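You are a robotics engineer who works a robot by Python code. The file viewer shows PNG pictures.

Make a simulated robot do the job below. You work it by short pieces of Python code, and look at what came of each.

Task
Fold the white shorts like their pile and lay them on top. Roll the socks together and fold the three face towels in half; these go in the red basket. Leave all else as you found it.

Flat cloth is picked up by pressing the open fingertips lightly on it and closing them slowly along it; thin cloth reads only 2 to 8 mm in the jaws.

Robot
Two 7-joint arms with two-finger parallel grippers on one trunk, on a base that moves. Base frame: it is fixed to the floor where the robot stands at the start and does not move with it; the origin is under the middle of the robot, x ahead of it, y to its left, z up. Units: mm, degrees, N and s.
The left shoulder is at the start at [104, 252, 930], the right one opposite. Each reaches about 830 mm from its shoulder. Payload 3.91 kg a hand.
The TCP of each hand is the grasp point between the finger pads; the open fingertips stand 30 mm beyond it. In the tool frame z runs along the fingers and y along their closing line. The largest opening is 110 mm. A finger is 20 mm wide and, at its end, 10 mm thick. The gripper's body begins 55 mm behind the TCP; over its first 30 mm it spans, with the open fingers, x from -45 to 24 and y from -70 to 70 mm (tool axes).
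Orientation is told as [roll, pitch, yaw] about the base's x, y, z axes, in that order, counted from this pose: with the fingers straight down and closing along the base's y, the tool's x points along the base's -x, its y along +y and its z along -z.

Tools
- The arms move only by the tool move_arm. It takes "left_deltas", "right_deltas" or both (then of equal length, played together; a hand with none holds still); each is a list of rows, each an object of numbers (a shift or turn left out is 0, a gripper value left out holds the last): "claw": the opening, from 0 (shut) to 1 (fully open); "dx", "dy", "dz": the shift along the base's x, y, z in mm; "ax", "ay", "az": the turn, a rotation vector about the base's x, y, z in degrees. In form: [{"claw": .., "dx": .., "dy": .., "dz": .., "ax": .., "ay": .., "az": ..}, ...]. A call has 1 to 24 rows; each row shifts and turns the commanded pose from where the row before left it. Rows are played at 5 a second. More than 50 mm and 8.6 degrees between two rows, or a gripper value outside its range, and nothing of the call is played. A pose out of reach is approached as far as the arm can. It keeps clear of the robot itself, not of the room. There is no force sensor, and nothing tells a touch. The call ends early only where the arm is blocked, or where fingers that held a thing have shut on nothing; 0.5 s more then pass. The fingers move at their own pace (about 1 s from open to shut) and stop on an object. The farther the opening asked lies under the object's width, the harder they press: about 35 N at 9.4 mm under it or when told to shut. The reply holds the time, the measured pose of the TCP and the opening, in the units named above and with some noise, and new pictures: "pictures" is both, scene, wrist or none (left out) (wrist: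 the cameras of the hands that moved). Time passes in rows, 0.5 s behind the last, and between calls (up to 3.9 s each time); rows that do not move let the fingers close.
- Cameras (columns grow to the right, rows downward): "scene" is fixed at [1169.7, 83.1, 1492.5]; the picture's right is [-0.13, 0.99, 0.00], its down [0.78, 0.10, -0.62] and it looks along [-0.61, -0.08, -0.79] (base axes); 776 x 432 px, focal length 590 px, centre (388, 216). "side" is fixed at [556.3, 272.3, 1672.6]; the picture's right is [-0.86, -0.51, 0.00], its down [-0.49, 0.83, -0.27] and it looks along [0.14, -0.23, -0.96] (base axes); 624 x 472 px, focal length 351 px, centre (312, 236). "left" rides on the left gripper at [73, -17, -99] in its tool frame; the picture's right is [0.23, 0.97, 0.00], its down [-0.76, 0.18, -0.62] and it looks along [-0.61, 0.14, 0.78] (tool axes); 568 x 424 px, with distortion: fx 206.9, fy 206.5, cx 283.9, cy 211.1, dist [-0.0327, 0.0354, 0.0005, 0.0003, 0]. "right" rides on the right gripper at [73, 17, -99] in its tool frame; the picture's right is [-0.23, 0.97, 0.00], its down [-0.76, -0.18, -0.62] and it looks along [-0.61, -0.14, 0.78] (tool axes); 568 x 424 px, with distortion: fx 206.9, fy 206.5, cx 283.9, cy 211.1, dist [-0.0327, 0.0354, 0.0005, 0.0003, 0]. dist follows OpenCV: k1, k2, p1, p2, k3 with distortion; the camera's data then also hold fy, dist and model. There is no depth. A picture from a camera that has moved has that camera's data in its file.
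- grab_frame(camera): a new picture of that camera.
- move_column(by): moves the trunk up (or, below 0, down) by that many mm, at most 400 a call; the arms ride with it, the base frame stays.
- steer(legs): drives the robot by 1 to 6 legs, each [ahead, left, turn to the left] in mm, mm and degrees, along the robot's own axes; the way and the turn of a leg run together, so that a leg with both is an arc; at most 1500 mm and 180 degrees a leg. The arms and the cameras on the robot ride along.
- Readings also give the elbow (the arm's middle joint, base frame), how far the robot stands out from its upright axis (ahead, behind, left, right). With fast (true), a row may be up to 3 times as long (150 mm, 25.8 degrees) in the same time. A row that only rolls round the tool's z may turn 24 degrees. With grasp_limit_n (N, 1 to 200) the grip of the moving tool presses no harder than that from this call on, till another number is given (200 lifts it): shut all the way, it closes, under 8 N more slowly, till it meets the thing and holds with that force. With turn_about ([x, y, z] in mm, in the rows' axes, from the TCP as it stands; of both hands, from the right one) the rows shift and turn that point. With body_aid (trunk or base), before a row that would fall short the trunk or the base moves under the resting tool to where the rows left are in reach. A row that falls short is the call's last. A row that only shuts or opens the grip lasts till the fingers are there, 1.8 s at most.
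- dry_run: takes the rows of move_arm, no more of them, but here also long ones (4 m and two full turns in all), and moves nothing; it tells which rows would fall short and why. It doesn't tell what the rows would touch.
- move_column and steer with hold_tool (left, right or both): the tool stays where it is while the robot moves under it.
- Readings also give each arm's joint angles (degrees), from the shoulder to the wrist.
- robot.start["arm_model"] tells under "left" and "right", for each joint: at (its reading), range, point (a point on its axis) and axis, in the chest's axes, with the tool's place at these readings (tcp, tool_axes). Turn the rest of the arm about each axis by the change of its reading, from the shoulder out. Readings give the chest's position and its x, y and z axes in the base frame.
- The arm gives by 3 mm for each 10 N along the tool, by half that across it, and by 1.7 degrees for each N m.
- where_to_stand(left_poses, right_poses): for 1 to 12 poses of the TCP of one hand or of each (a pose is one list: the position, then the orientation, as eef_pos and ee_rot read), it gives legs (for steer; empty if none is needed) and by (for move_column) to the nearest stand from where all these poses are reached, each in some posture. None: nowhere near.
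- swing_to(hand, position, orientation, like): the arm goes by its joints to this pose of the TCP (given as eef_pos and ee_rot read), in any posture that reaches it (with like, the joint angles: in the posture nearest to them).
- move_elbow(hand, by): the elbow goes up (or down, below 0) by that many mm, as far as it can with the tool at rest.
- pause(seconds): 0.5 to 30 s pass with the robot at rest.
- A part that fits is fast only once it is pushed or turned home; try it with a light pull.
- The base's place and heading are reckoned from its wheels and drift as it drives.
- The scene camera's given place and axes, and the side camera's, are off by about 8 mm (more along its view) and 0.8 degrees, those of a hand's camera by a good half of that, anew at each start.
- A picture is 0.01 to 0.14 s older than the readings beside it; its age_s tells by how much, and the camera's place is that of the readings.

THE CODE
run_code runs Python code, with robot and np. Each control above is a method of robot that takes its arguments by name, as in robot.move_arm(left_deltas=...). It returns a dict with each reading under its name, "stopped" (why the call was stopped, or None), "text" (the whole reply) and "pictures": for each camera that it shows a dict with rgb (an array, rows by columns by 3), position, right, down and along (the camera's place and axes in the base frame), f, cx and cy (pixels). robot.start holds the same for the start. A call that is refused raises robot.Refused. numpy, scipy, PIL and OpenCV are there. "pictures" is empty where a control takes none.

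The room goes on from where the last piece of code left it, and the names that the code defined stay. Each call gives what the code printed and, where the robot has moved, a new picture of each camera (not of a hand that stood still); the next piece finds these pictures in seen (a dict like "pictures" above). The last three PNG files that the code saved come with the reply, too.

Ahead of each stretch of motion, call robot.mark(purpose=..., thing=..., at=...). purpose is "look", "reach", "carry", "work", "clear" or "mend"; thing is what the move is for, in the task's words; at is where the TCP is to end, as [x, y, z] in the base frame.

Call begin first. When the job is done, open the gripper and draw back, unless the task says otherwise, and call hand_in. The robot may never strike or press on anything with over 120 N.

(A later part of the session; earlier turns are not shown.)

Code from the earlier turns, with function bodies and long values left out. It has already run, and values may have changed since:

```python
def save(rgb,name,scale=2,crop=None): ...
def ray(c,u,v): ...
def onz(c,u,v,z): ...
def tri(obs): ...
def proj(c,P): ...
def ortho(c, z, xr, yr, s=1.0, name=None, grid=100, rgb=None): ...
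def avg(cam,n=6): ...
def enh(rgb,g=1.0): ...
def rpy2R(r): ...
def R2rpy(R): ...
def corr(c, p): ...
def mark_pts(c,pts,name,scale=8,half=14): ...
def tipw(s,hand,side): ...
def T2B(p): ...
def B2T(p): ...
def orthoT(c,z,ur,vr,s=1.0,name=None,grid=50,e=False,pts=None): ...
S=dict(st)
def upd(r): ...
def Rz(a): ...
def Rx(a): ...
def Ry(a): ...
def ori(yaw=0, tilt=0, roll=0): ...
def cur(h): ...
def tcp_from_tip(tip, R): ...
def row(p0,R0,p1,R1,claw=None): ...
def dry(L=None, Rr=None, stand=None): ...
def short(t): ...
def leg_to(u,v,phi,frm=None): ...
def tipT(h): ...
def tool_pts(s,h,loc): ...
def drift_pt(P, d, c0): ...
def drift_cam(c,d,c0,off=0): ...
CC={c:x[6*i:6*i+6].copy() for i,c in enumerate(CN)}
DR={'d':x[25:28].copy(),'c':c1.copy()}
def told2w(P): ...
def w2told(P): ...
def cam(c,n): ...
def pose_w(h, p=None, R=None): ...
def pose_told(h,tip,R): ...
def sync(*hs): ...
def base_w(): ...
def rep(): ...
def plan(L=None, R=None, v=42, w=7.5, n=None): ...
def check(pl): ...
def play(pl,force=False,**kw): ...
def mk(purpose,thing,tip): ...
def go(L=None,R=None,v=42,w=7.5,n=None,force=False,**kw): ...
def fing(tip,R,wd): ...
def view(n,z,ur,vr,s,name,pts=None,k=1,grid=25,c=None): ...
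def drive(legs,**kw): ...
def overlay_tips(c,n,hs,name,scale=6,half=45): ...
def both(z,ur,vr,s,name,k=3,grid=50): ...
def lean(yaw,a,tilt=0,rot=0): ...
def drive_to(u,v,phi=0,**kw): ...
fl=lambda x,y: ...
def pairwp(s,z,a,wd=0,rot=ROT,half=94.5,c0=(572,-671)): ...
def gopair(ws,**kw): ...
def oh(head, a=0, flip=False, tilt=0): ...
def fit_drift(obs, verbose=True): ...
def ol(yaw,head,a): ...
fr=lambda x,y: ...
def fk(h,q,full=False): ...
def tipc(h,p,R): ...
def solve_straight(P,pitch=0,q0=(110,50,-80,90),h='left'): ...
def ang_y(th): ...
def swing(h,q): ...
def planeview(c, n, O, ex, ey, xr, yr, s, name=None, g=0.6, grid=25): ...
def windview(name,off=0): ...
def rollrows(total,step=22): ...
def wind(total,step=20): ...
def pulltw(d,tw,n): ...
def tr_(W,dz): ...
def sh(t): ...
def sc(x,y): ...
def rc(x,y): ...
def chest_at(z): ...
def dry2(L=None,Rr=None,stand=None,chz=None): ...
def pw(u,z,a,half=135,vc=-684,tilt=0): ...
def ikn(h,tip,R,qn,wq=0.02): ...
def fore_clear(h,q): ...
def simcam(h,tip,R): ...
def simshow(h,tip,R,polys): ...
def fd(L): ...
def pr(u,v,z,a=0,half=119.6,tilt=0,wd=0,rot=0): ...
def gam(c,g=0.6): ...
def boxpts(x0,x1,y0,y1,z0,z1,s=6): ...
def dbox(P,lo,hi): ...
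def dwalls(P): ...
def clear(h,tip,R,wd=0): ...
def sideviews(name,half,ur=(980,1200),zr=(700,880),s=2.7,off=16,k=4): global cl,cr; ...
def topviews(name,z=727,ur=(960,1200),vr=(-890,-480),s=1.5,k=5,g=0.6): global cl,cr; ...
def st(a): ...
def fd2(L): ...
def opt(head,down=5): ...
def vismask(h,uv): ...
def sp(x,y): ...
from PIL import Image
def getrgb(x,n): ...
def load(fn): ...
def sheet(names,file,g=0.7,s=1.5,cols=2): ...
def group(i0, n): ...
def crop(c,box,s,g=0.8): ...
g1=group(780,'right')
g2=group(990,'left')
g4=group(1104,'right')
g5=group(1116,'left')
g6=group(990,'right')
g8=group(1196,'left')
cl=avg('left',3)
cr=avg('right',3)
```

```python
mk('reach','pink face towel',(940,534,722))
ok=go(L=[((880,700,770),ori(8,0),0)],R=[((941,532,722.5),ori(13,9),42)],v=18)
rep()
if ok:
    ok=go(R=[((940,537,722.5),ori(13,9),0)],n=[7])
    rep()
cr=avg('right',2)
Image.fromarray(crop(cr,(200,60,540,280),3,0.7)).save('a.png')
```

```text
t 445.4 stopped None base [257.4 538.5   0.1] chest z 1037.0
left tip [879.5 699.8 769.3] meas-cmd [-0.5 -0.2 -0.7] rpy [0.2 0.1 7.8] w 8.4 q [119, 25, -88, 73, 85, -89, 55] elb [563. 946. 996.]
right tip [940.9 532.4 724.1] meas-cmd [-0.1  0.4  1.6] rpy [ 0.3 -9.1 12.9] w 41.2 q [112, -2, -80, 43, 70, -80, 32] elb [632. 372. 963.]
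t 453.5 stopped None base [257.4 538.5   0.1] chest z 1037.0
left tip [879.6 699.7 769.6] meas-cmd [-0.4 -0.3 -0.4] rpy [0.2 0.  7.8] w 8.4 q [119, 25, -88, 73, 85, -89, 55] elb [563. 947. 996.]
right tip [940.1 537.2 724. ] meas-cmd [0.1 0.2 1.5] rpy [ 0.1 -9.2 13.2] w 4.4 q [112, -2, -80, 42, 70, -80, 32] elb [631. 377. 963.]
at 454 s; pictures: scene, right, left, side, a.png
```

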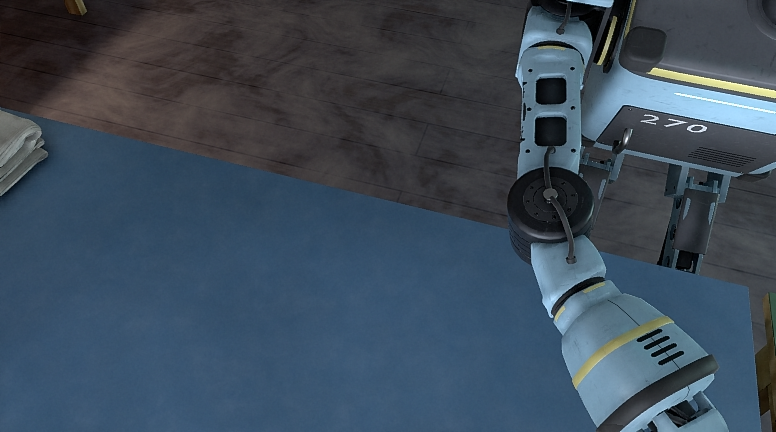

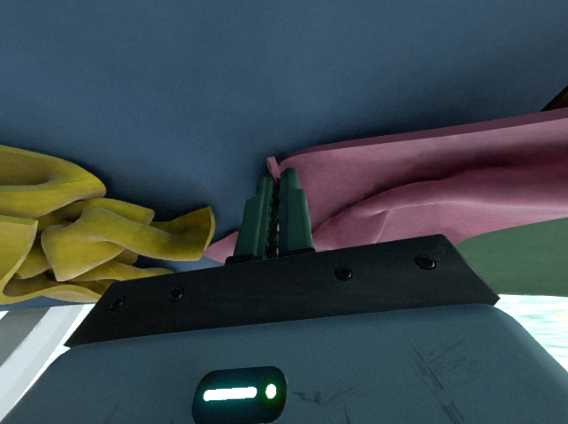

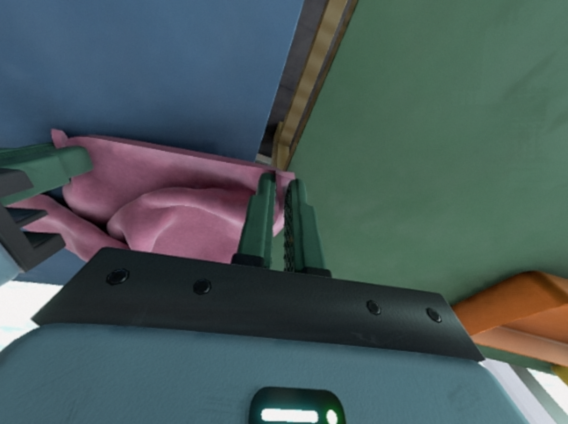

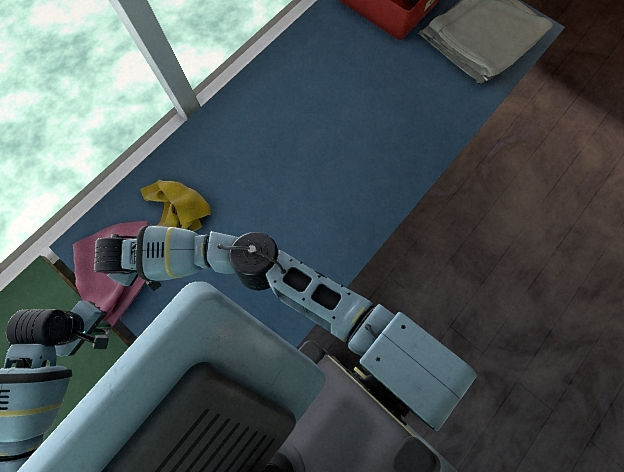

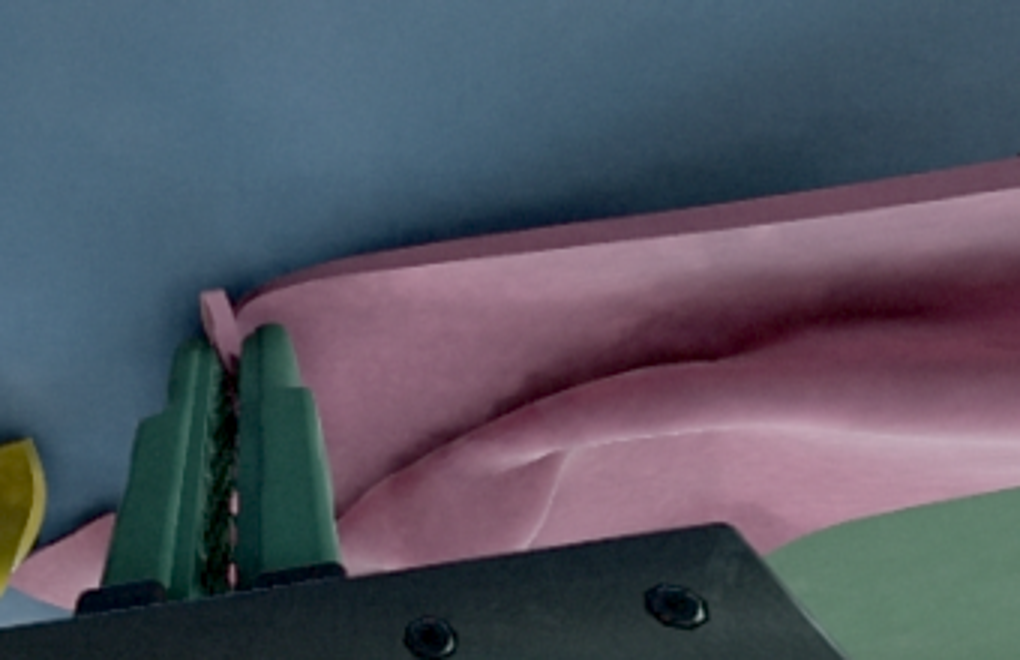

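```python
def p2(u,v,z,half,tilt=0,wd=0,rot=0,sp=0):
    # two hands, closing along the line between them
    M=Rz(rot);c=np.array([u,v,z],float)
    return (c+M@[0,half,0],ori(rot+sp,tilt),wd),(c-M@[0,half,0],ori(rot-sp,tilt),wd)
ws=[p2(895,605,820,87,3,0,12),p2(868,560,930,87,4,0,4),p2(845,520,1020,87,8,0,0)]
print(sh(dry(L=[w[0] for w in ws],Rr=[w[1] for w in ws])))
mk('work','pink face towel',(845,520,1020))
ok=gopair(ws,v=32)
rep()
cl=avg('left',2);cr=avg('right',2)
Image.fromarray(np.hstack([crop(cl,(0,0,400,300),2.1,0.7),crop(cr,(168,0,568,300),2.1,0.7)])).save('a.png')
```

```text
OK
t 457.0 stopped None base [257.4 538.5   0.1] chest z 1036.1
left tip [ 843.7  606.7 1019.8] meas-cmd [-1.3 -0.3 -0.2] rpy [-0.1 -8.1  0.2] w 8.4 q [144, 15, -82, 73, 98, -103, 60] elb [ 565.  889. 1138.]
right tip [ 844.6  432.6 1019.9] meas-cmd [-0.4 -0.4 -0.1] rpy [ 0.1 -7.9  0. ] w 4.4 q [144, 21, -82, 77, 98, -104, 58] elb [ 621.  237. 1136.]
at 460 s; pictures: scene, right, left, side, a.png
```

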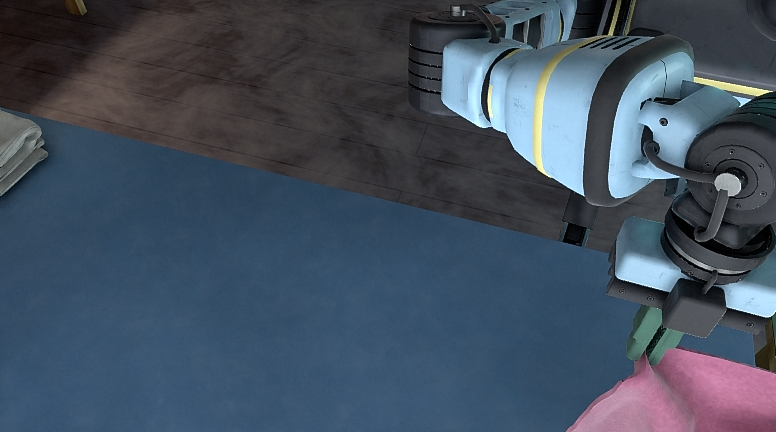

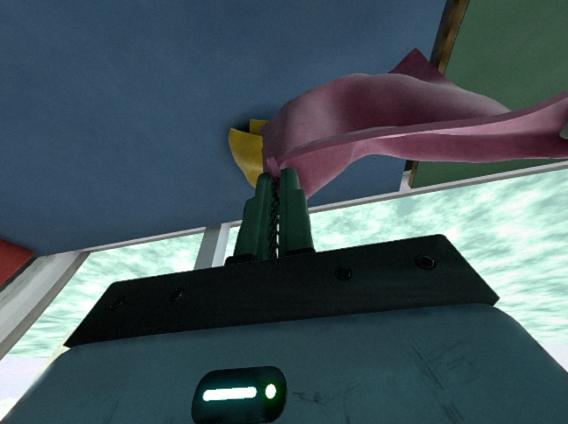

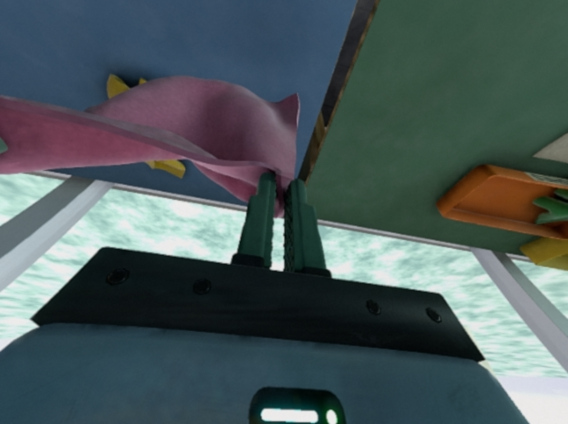

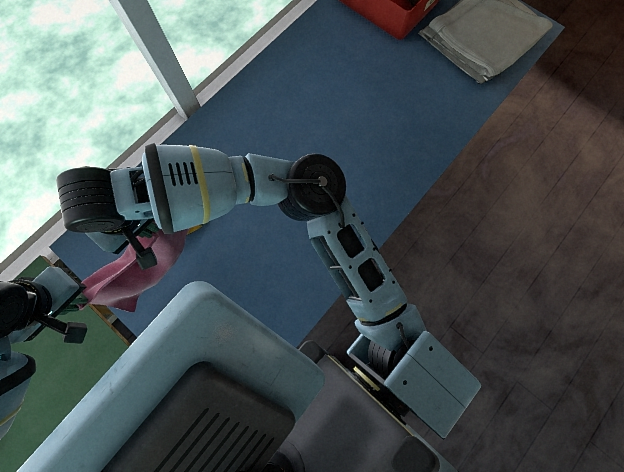

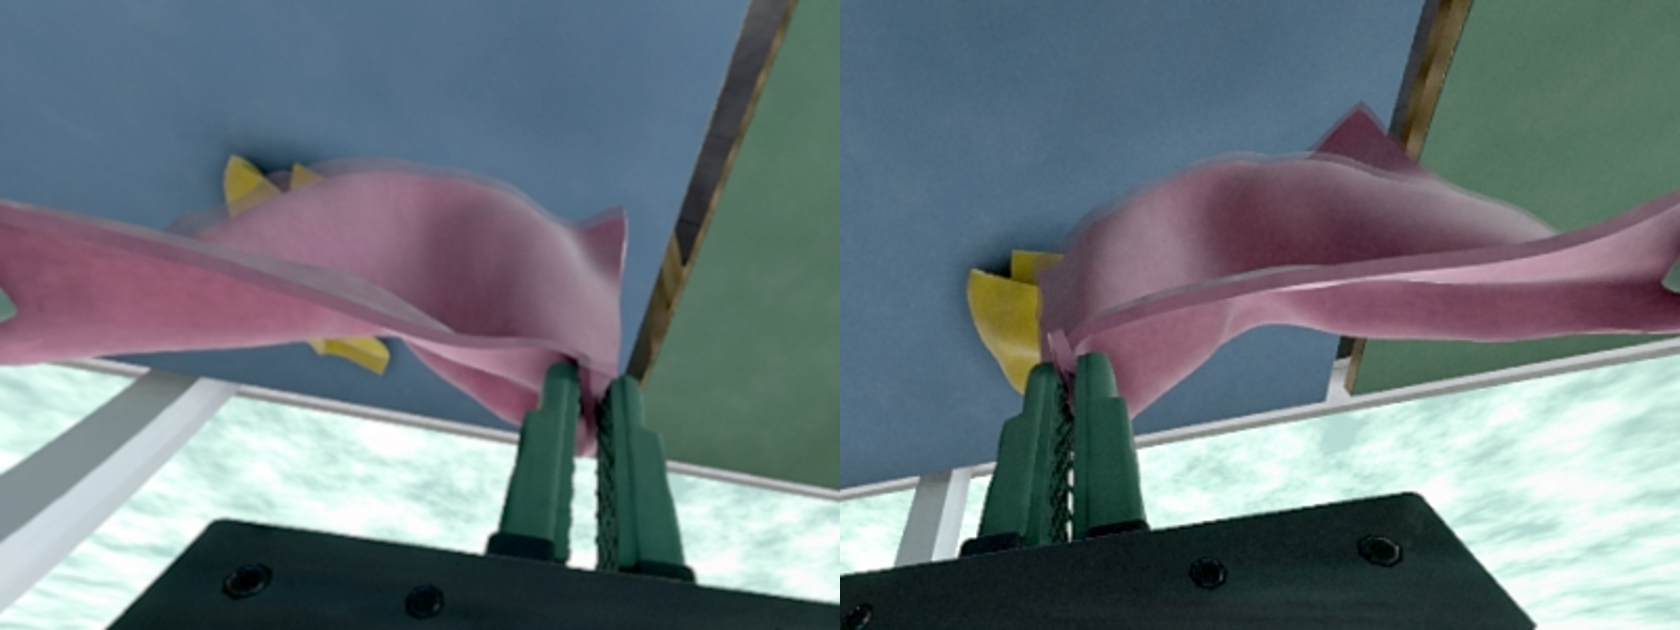

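```python
cl=avg('left',3);cr=avg('right',3);cs=avg('side',3);cc=avg('scene',3)
def T3(*obs):
    p,r=tri([(cam(c,n),x,y) for c,n,x,y in obs]);return np.round(B2T(p),1),np.round(r,1)
print(T3((cl,'left',297,96),(cr,'right',416,49)))
print(T3((cl,'left',297,96),(cr,'right',416,49),(cs,'side',134,311)))
Image.fromarray(np.hstack([crop(cl,(60,40,340,240),3,0.7),crop(cr,(230,20,510,220),3,0.7)])).save('a.png')
Image.fromarray(np.hstack([crop(cs,(50,200,230,340),5,0.7),crop(cc,(560,292,776,432),5,0.7)[:,:900]])).save('b.png')
rep()
```

```text
(array([850.2, 623.4, 793. ]), array([3., 3.]))
(array([850.1, 624.3, 791.6]), array([3.5, 2.6, 1.4]))
t 457.0 stopped None base [257.4 538.5   0.1] chest z 1036.1
left tip [ 843.7  606.7 1019.8] meas-cmd [-1.3 -0.3 -0.2] rpy [-0.1 -8.1  0.2] w 8.4 q [144, 15, -82, 73, 98, -103, 60] elb [ 565.  889. 1138.]
right tip [ 844.6  432.6 1019.9] meas-cmd [-0.4 -0.4 -0.1] rpy [ 0.1 -7.9  0. ] w 4.4 q [144, 21, -82, 77, 98, -104, 58] elb [ 621.  237. 1136.]
at 461 s; pictures: a.png, b.png
```

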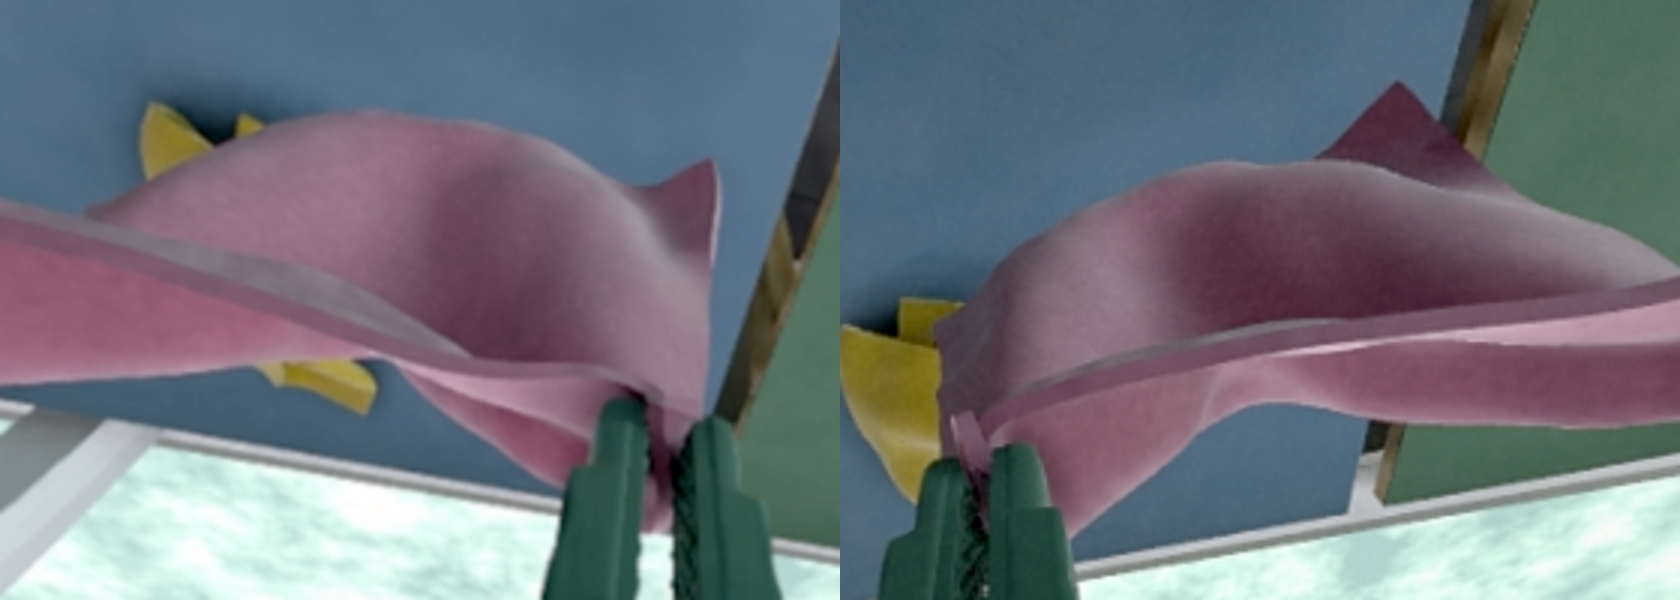

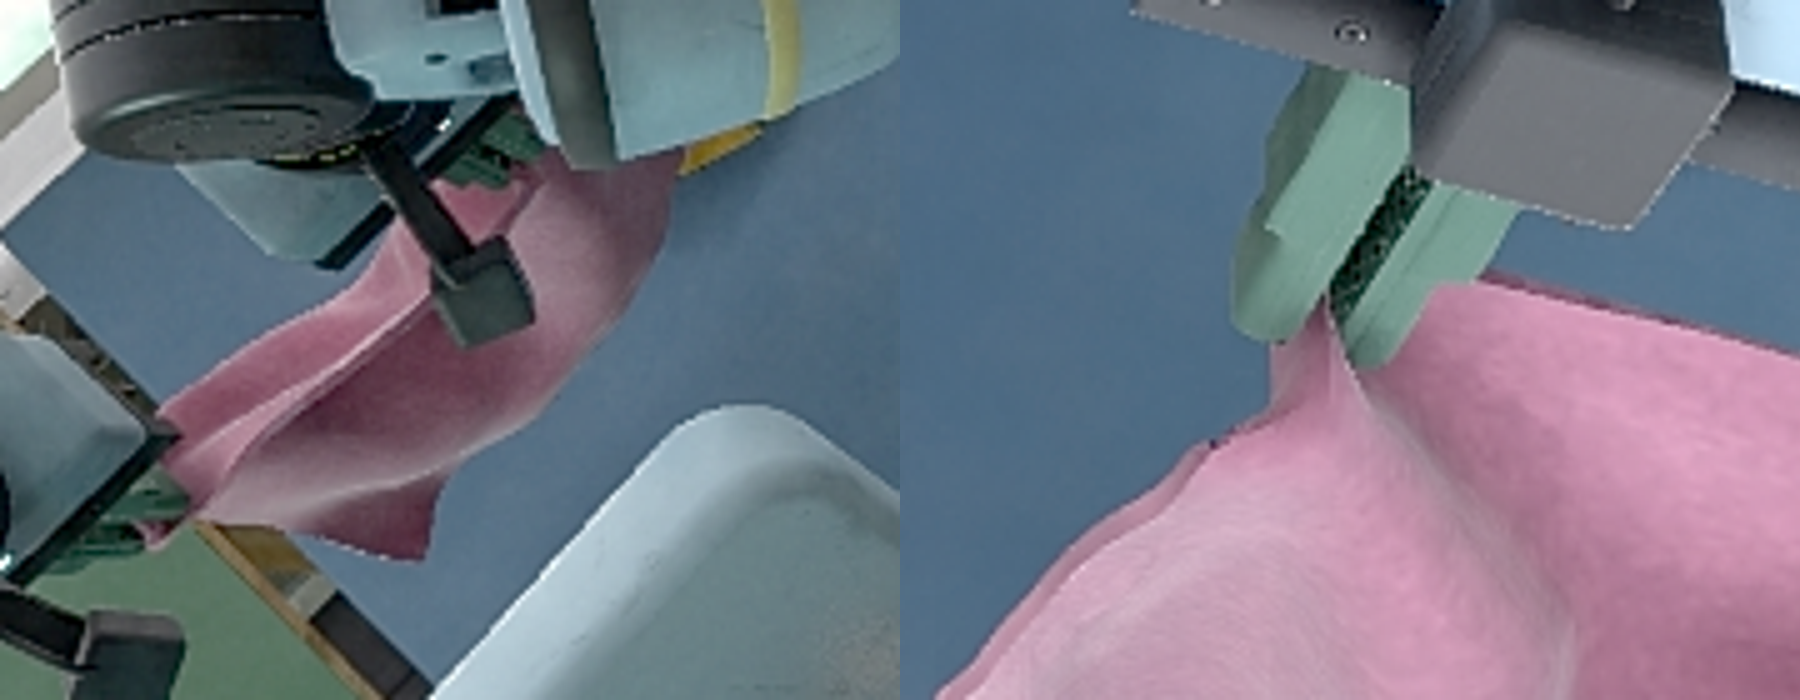

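```python
ws=[p2(870,515,955,87,6),p2(825,515,905,87,3),p2(760,515,850,87,0),p2(695,515,795,87,0),p2(640,515,750,87,0),p2(610,515,729,87,0)]
print(sh(dry(L=[w[0] for w in ws],Rr=[w[1] for w in ws])))
mk('work','pink face towel',(610,515,729))
ok=gopair(ws,v=28)
rep()
cl=avg('left',2);cr=avg('right',2)
Image.fromarray(np.hstack([crop(cl,(0,40,400,300),2.1,0.7),crop(cr,(168,40,568,300),2.1,0.7)])).save('a.png')
both(725,(560,940),(340,700),2.2,'b.png',k=2)
```

```text
left row 1  row 1: the arm would meet the robot's body; short by 4.0 mm and 0.0 degrees
t 465.6 stopped None base [257.4 538.5   0.1] chest z 1035.8
left tip [608.4 601.2 728.9] meas-cmd [-1.6 -0.8 -0.1] rpy [-0.1  0.  -0.3] w 8.4 q [117, 25, -98, 127, 77, -85, 103] elb [561. 946. 978.]
right tip [609.3 427.9 729.1] meas-cmd [-0.7 -0.1  0.1] rpy [ 0.2  0.1 -0.1] w 4.4 q [116, 36, -97, 133, 77, -86, 99] elb [611. 159. 981.]
at 466 s; pictures: scene, right, left, side, a.png, b.png
```

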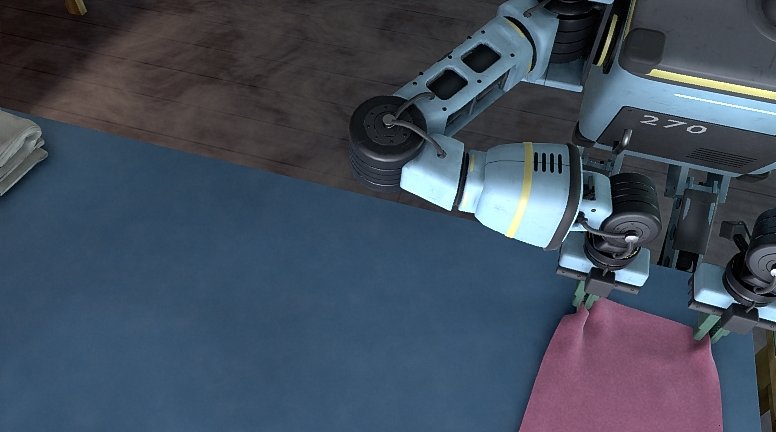

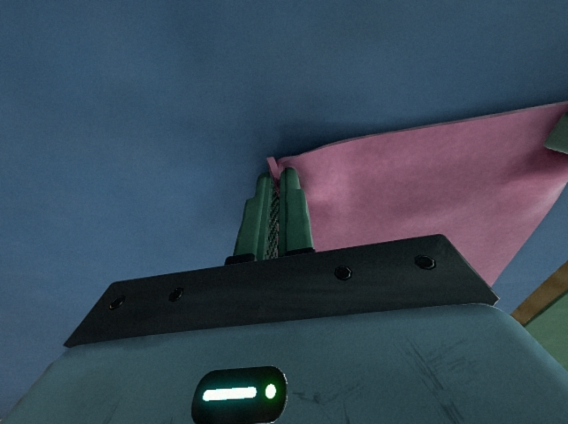

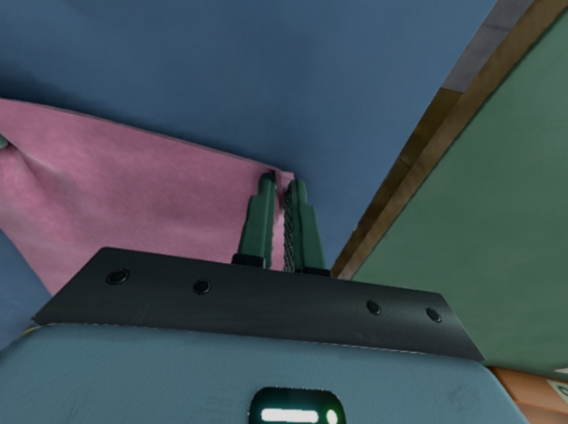

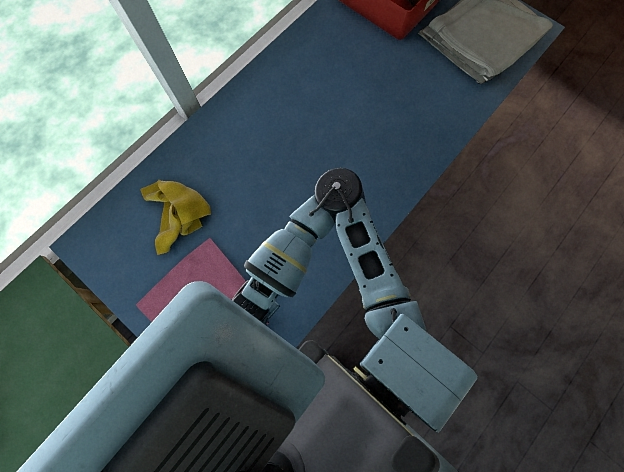

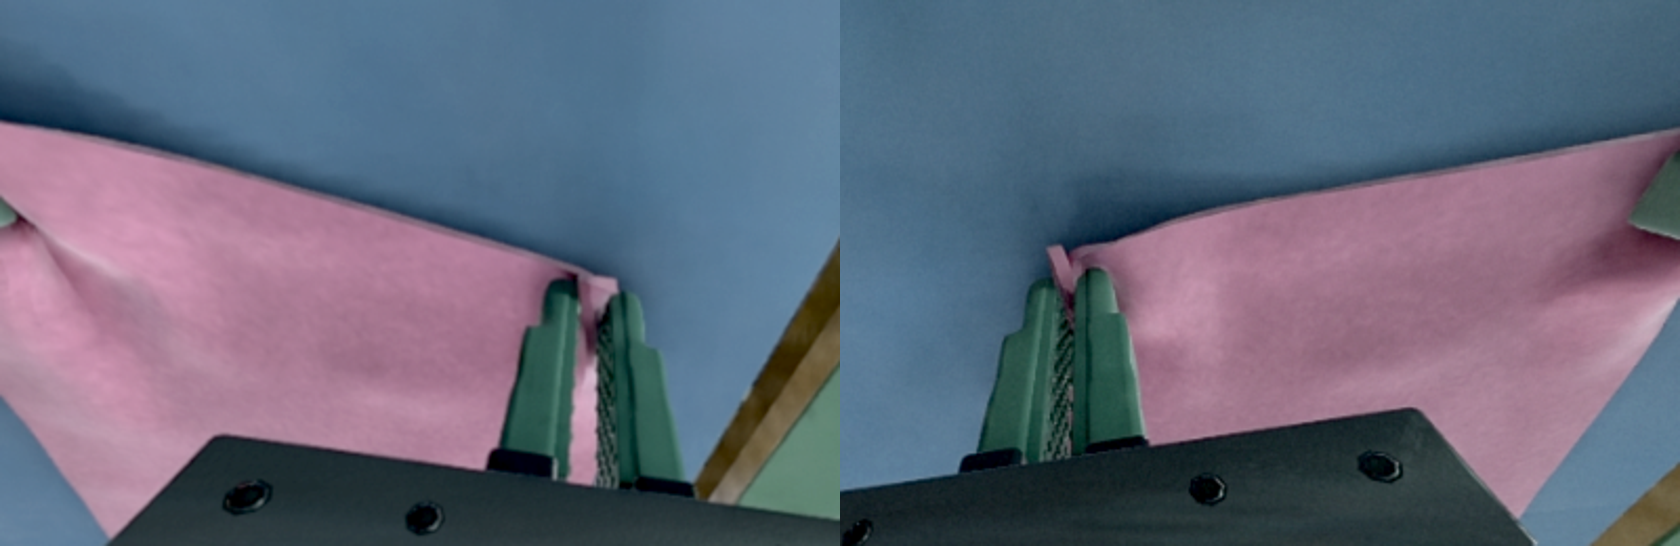

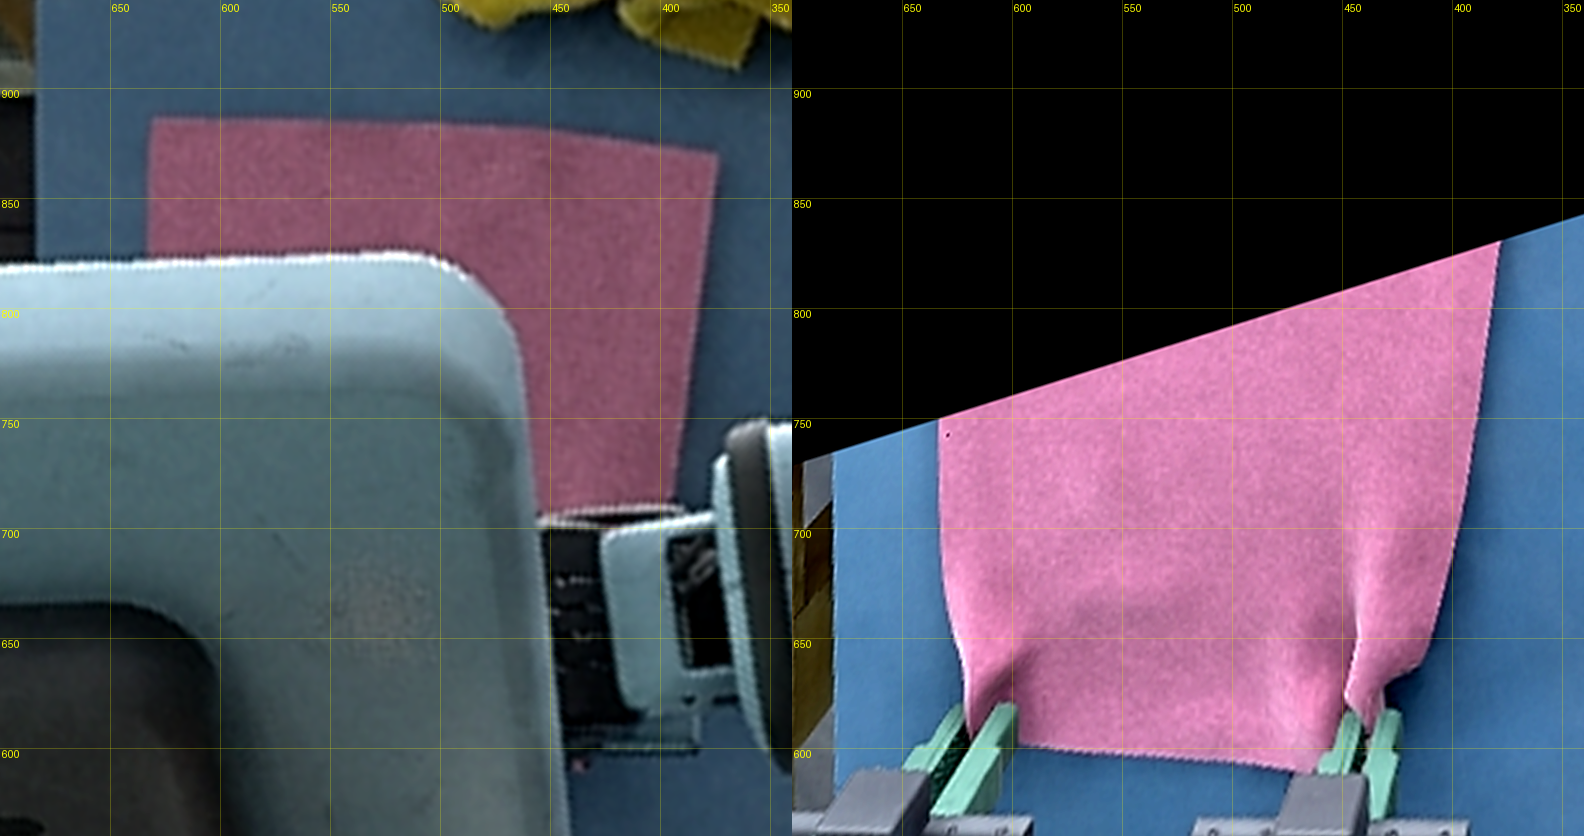

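```python
mk('clear','pink face towel',(640,515,850))
ws=[p2(609,515,726,104,0,40),p2(612,515,742,128,0,44),p2(650,515,850,150,5,44)]
ok=gopair(ws,v=[30,20,40],n=[4,2,3])
rep()
cl=avg('left',2);cr=avg('right',2)
Image.fromarray(np.hstack([view('left',725,(560,940),(340,700),2.2,None,c=gam(cl,0.7),grid=50),view('scene',725,(560,940),(340,700),2.2,None,k=2,grid=50)])).save('b.png')
```

```text
t 468.2 stopped None base [257.4 538.5   0.1] chest z 1036.9
left tip [648.8 665.1 850. ] meas-cmd [-1.2  0.1 -0. ] rpy [ 0.1 -4.8  0.1] w 44.4 q [131, 38, -88, 131, 93, -91, 93] elb [ 522. 1010. 1058.]
right tip [649.4 364.6 850.3] meas-cmd [-0.6 -0.4  0.3] rpy [ 0.1 -5.   0. ] w 43.6 q [131, 49, -87, 135, 94, -92, 86] elb [ 573.   94. 1054.]
at 468 s; pictures: scene, right, left, side, b.png
```

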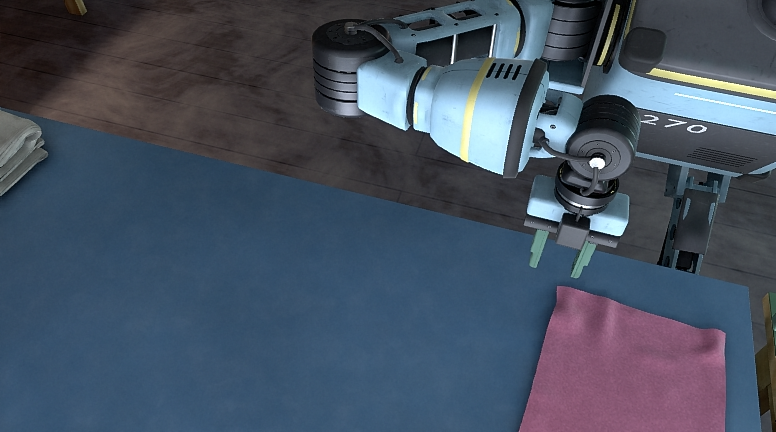

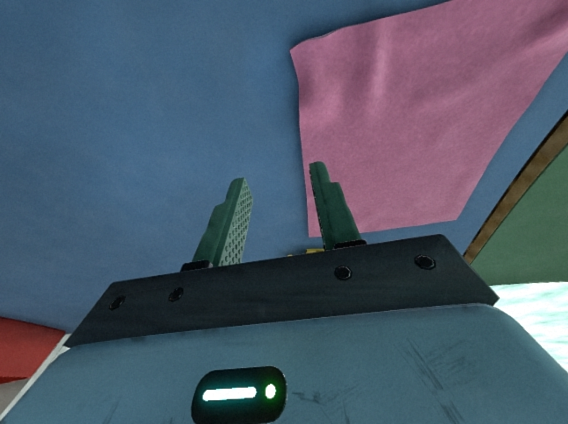

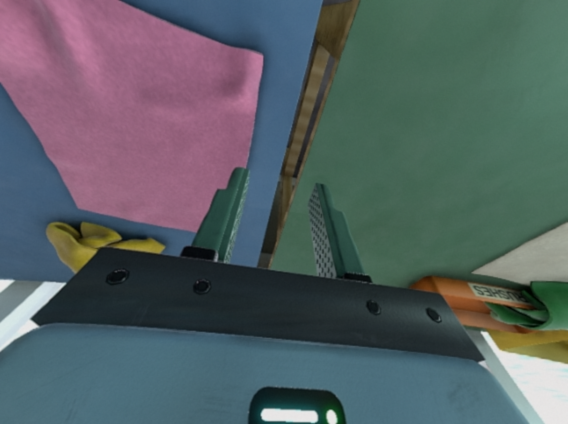

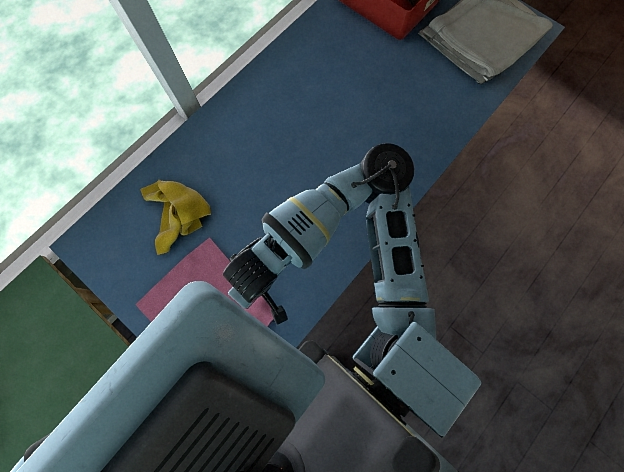

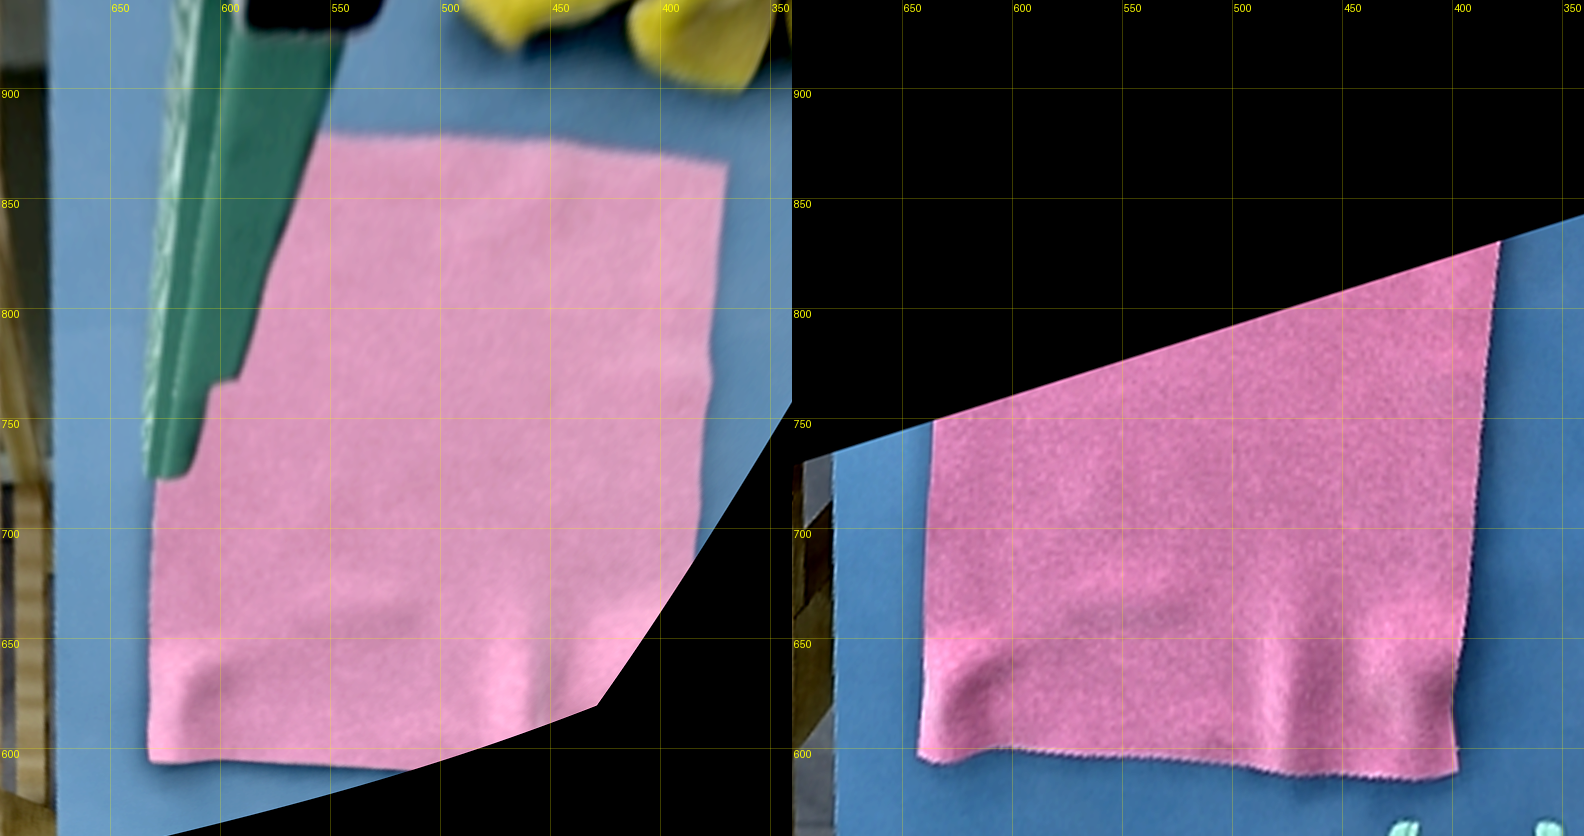

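```python
cl=avg('left',4)
DRs=dict(DR);print(DR)
def raw(c,n): return corr(c,CC[n])
def ov(c,n,z,ur,vr,s,g=0.7):
    return np.array(orthoT(raw(gam(c,g),n),z,ur,vr,s,None,grid=25,e=True))
g9=group(1149,'right');g10=group(1245,'left');g11=group(1235,'right')
ims=[ov(g,n,750,(780,1100),(1200,1520),1.8) for g,n in((g2,'left'),(g5,'left'),(g8,'left'),(g1,'right'),(g4,'right'),(g6,'right'))]
Image.fromarray(np.vstack([np.hstack(ims[:3]),np.hstack(ims[3:])])).save('a.png')
Image.fromarray(np.hstack([crop(cl,(440,250,568,350),6,0.7),crop(g6,(160,190,288,290),6,0.7)])).save('b.png')
```

```text
{'d': array([ 37.54321732, -12.78411346,  -5.23436067]), 'c': array([295.7, 356.2,   0. ])}
at 468 s; pictures: a.png, b.png
```

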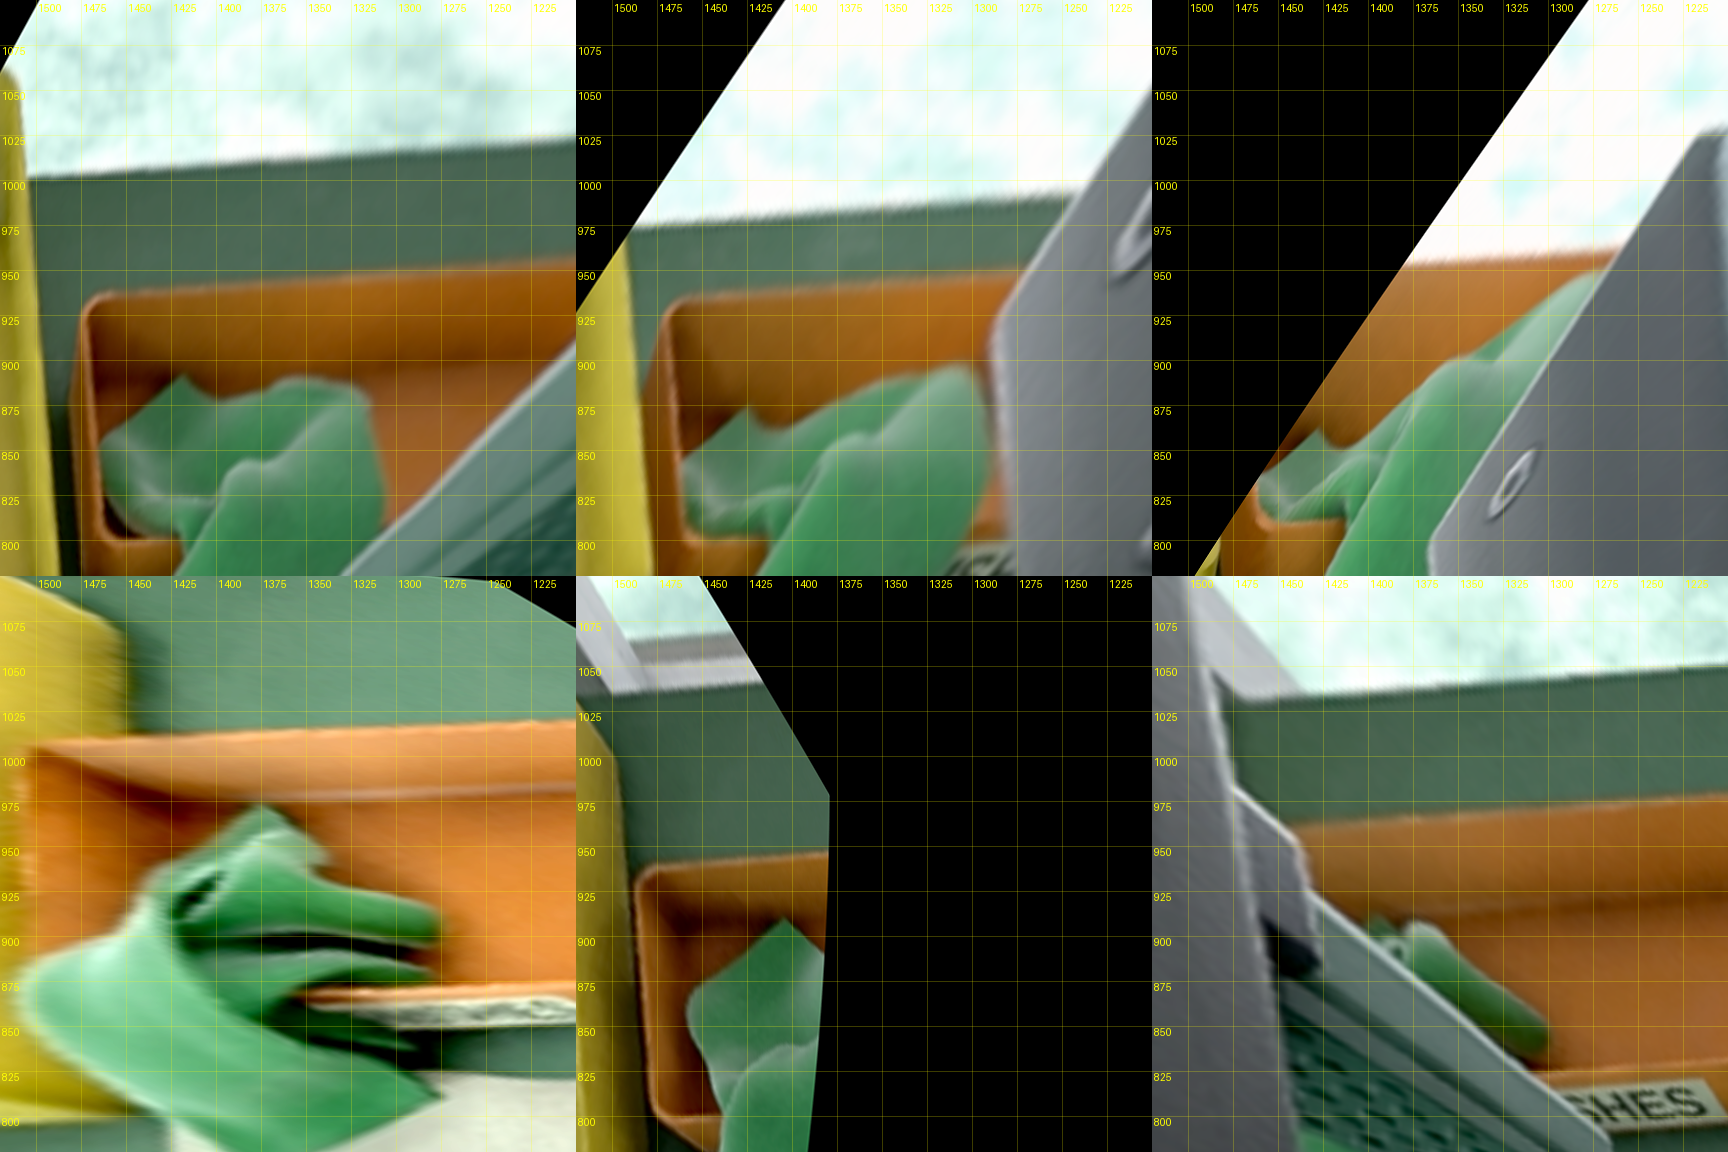

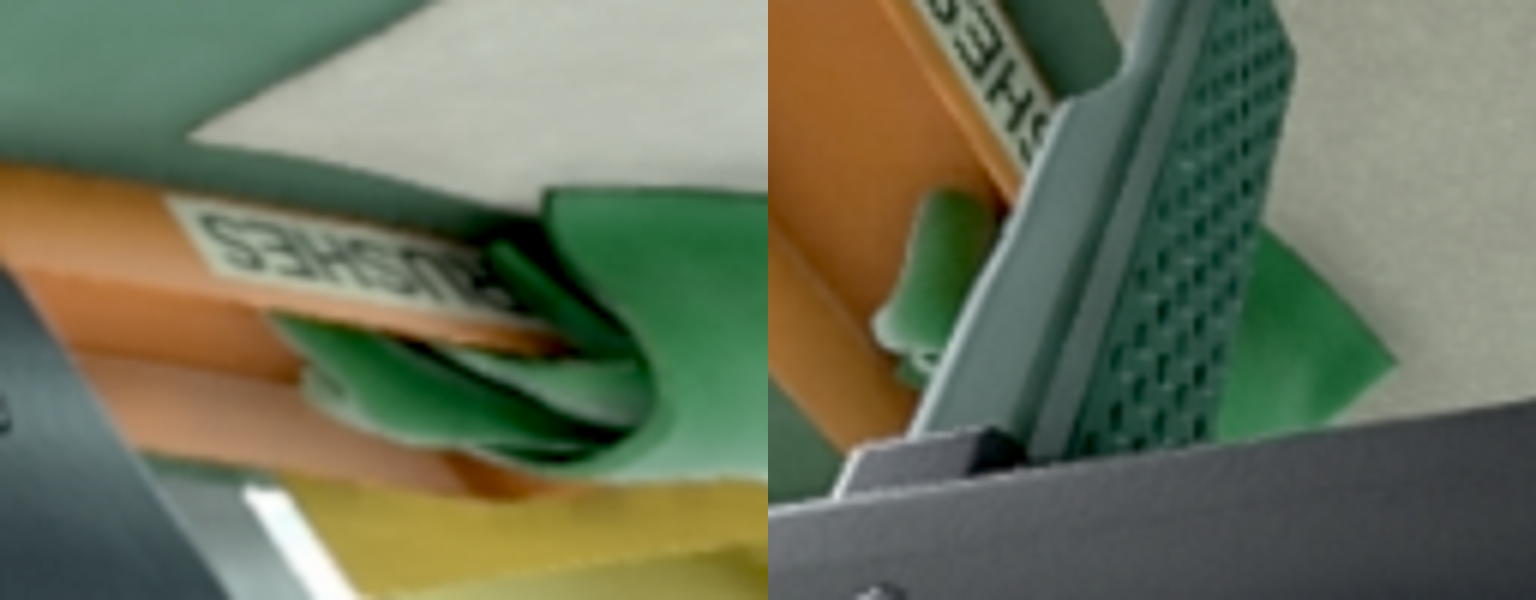

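```python
mk('reach','green face towel',(660,1500,850))
drive([[-42,45,0],[55,765,0]])
rep()
cl=avg('left',3);cr=avg('right',3)
Image.fromarray(np.hstack([gam(cl,0.7)['rgb'],gam(cr,0.7)['rgb']])).resize((1704,636),Image.LANCZOS).save('w.png')
Image.fromarray(np.hstack([view('left',725,(480,1100),(1100,1600),1.5,None,c=gam(cl,0.7),grid=50),view('right',725,(480,1100),(1100,1600),1.5,None,c=gam(cr,0.7),grid=50)])).save('b.png')
```

```text
t 475.4 stopped None base [ 267.7 1300.1    0.1] chest z 1036.6
left tip [ 661.4 1427.9  849.9] meas-cmd [0. 0. 0.] rpy [ 0.  -4.9 -0.1] w 44.4 q [131, 38, -88, 131, 93, -91, 93] elb [ 467. 1771. 1058.]
right tip [ 660.2 1127.5  850.3] meas-cmd [0. 0. 0.] rpy [ 0.1 -5.  -0.2] w 43.6 q [131, 49, -87, 135, 94, -92, 86] elb [ 514.  854. 1054.]
at 475 s; pictures: scene, right, left, side, w.png, b.png
```

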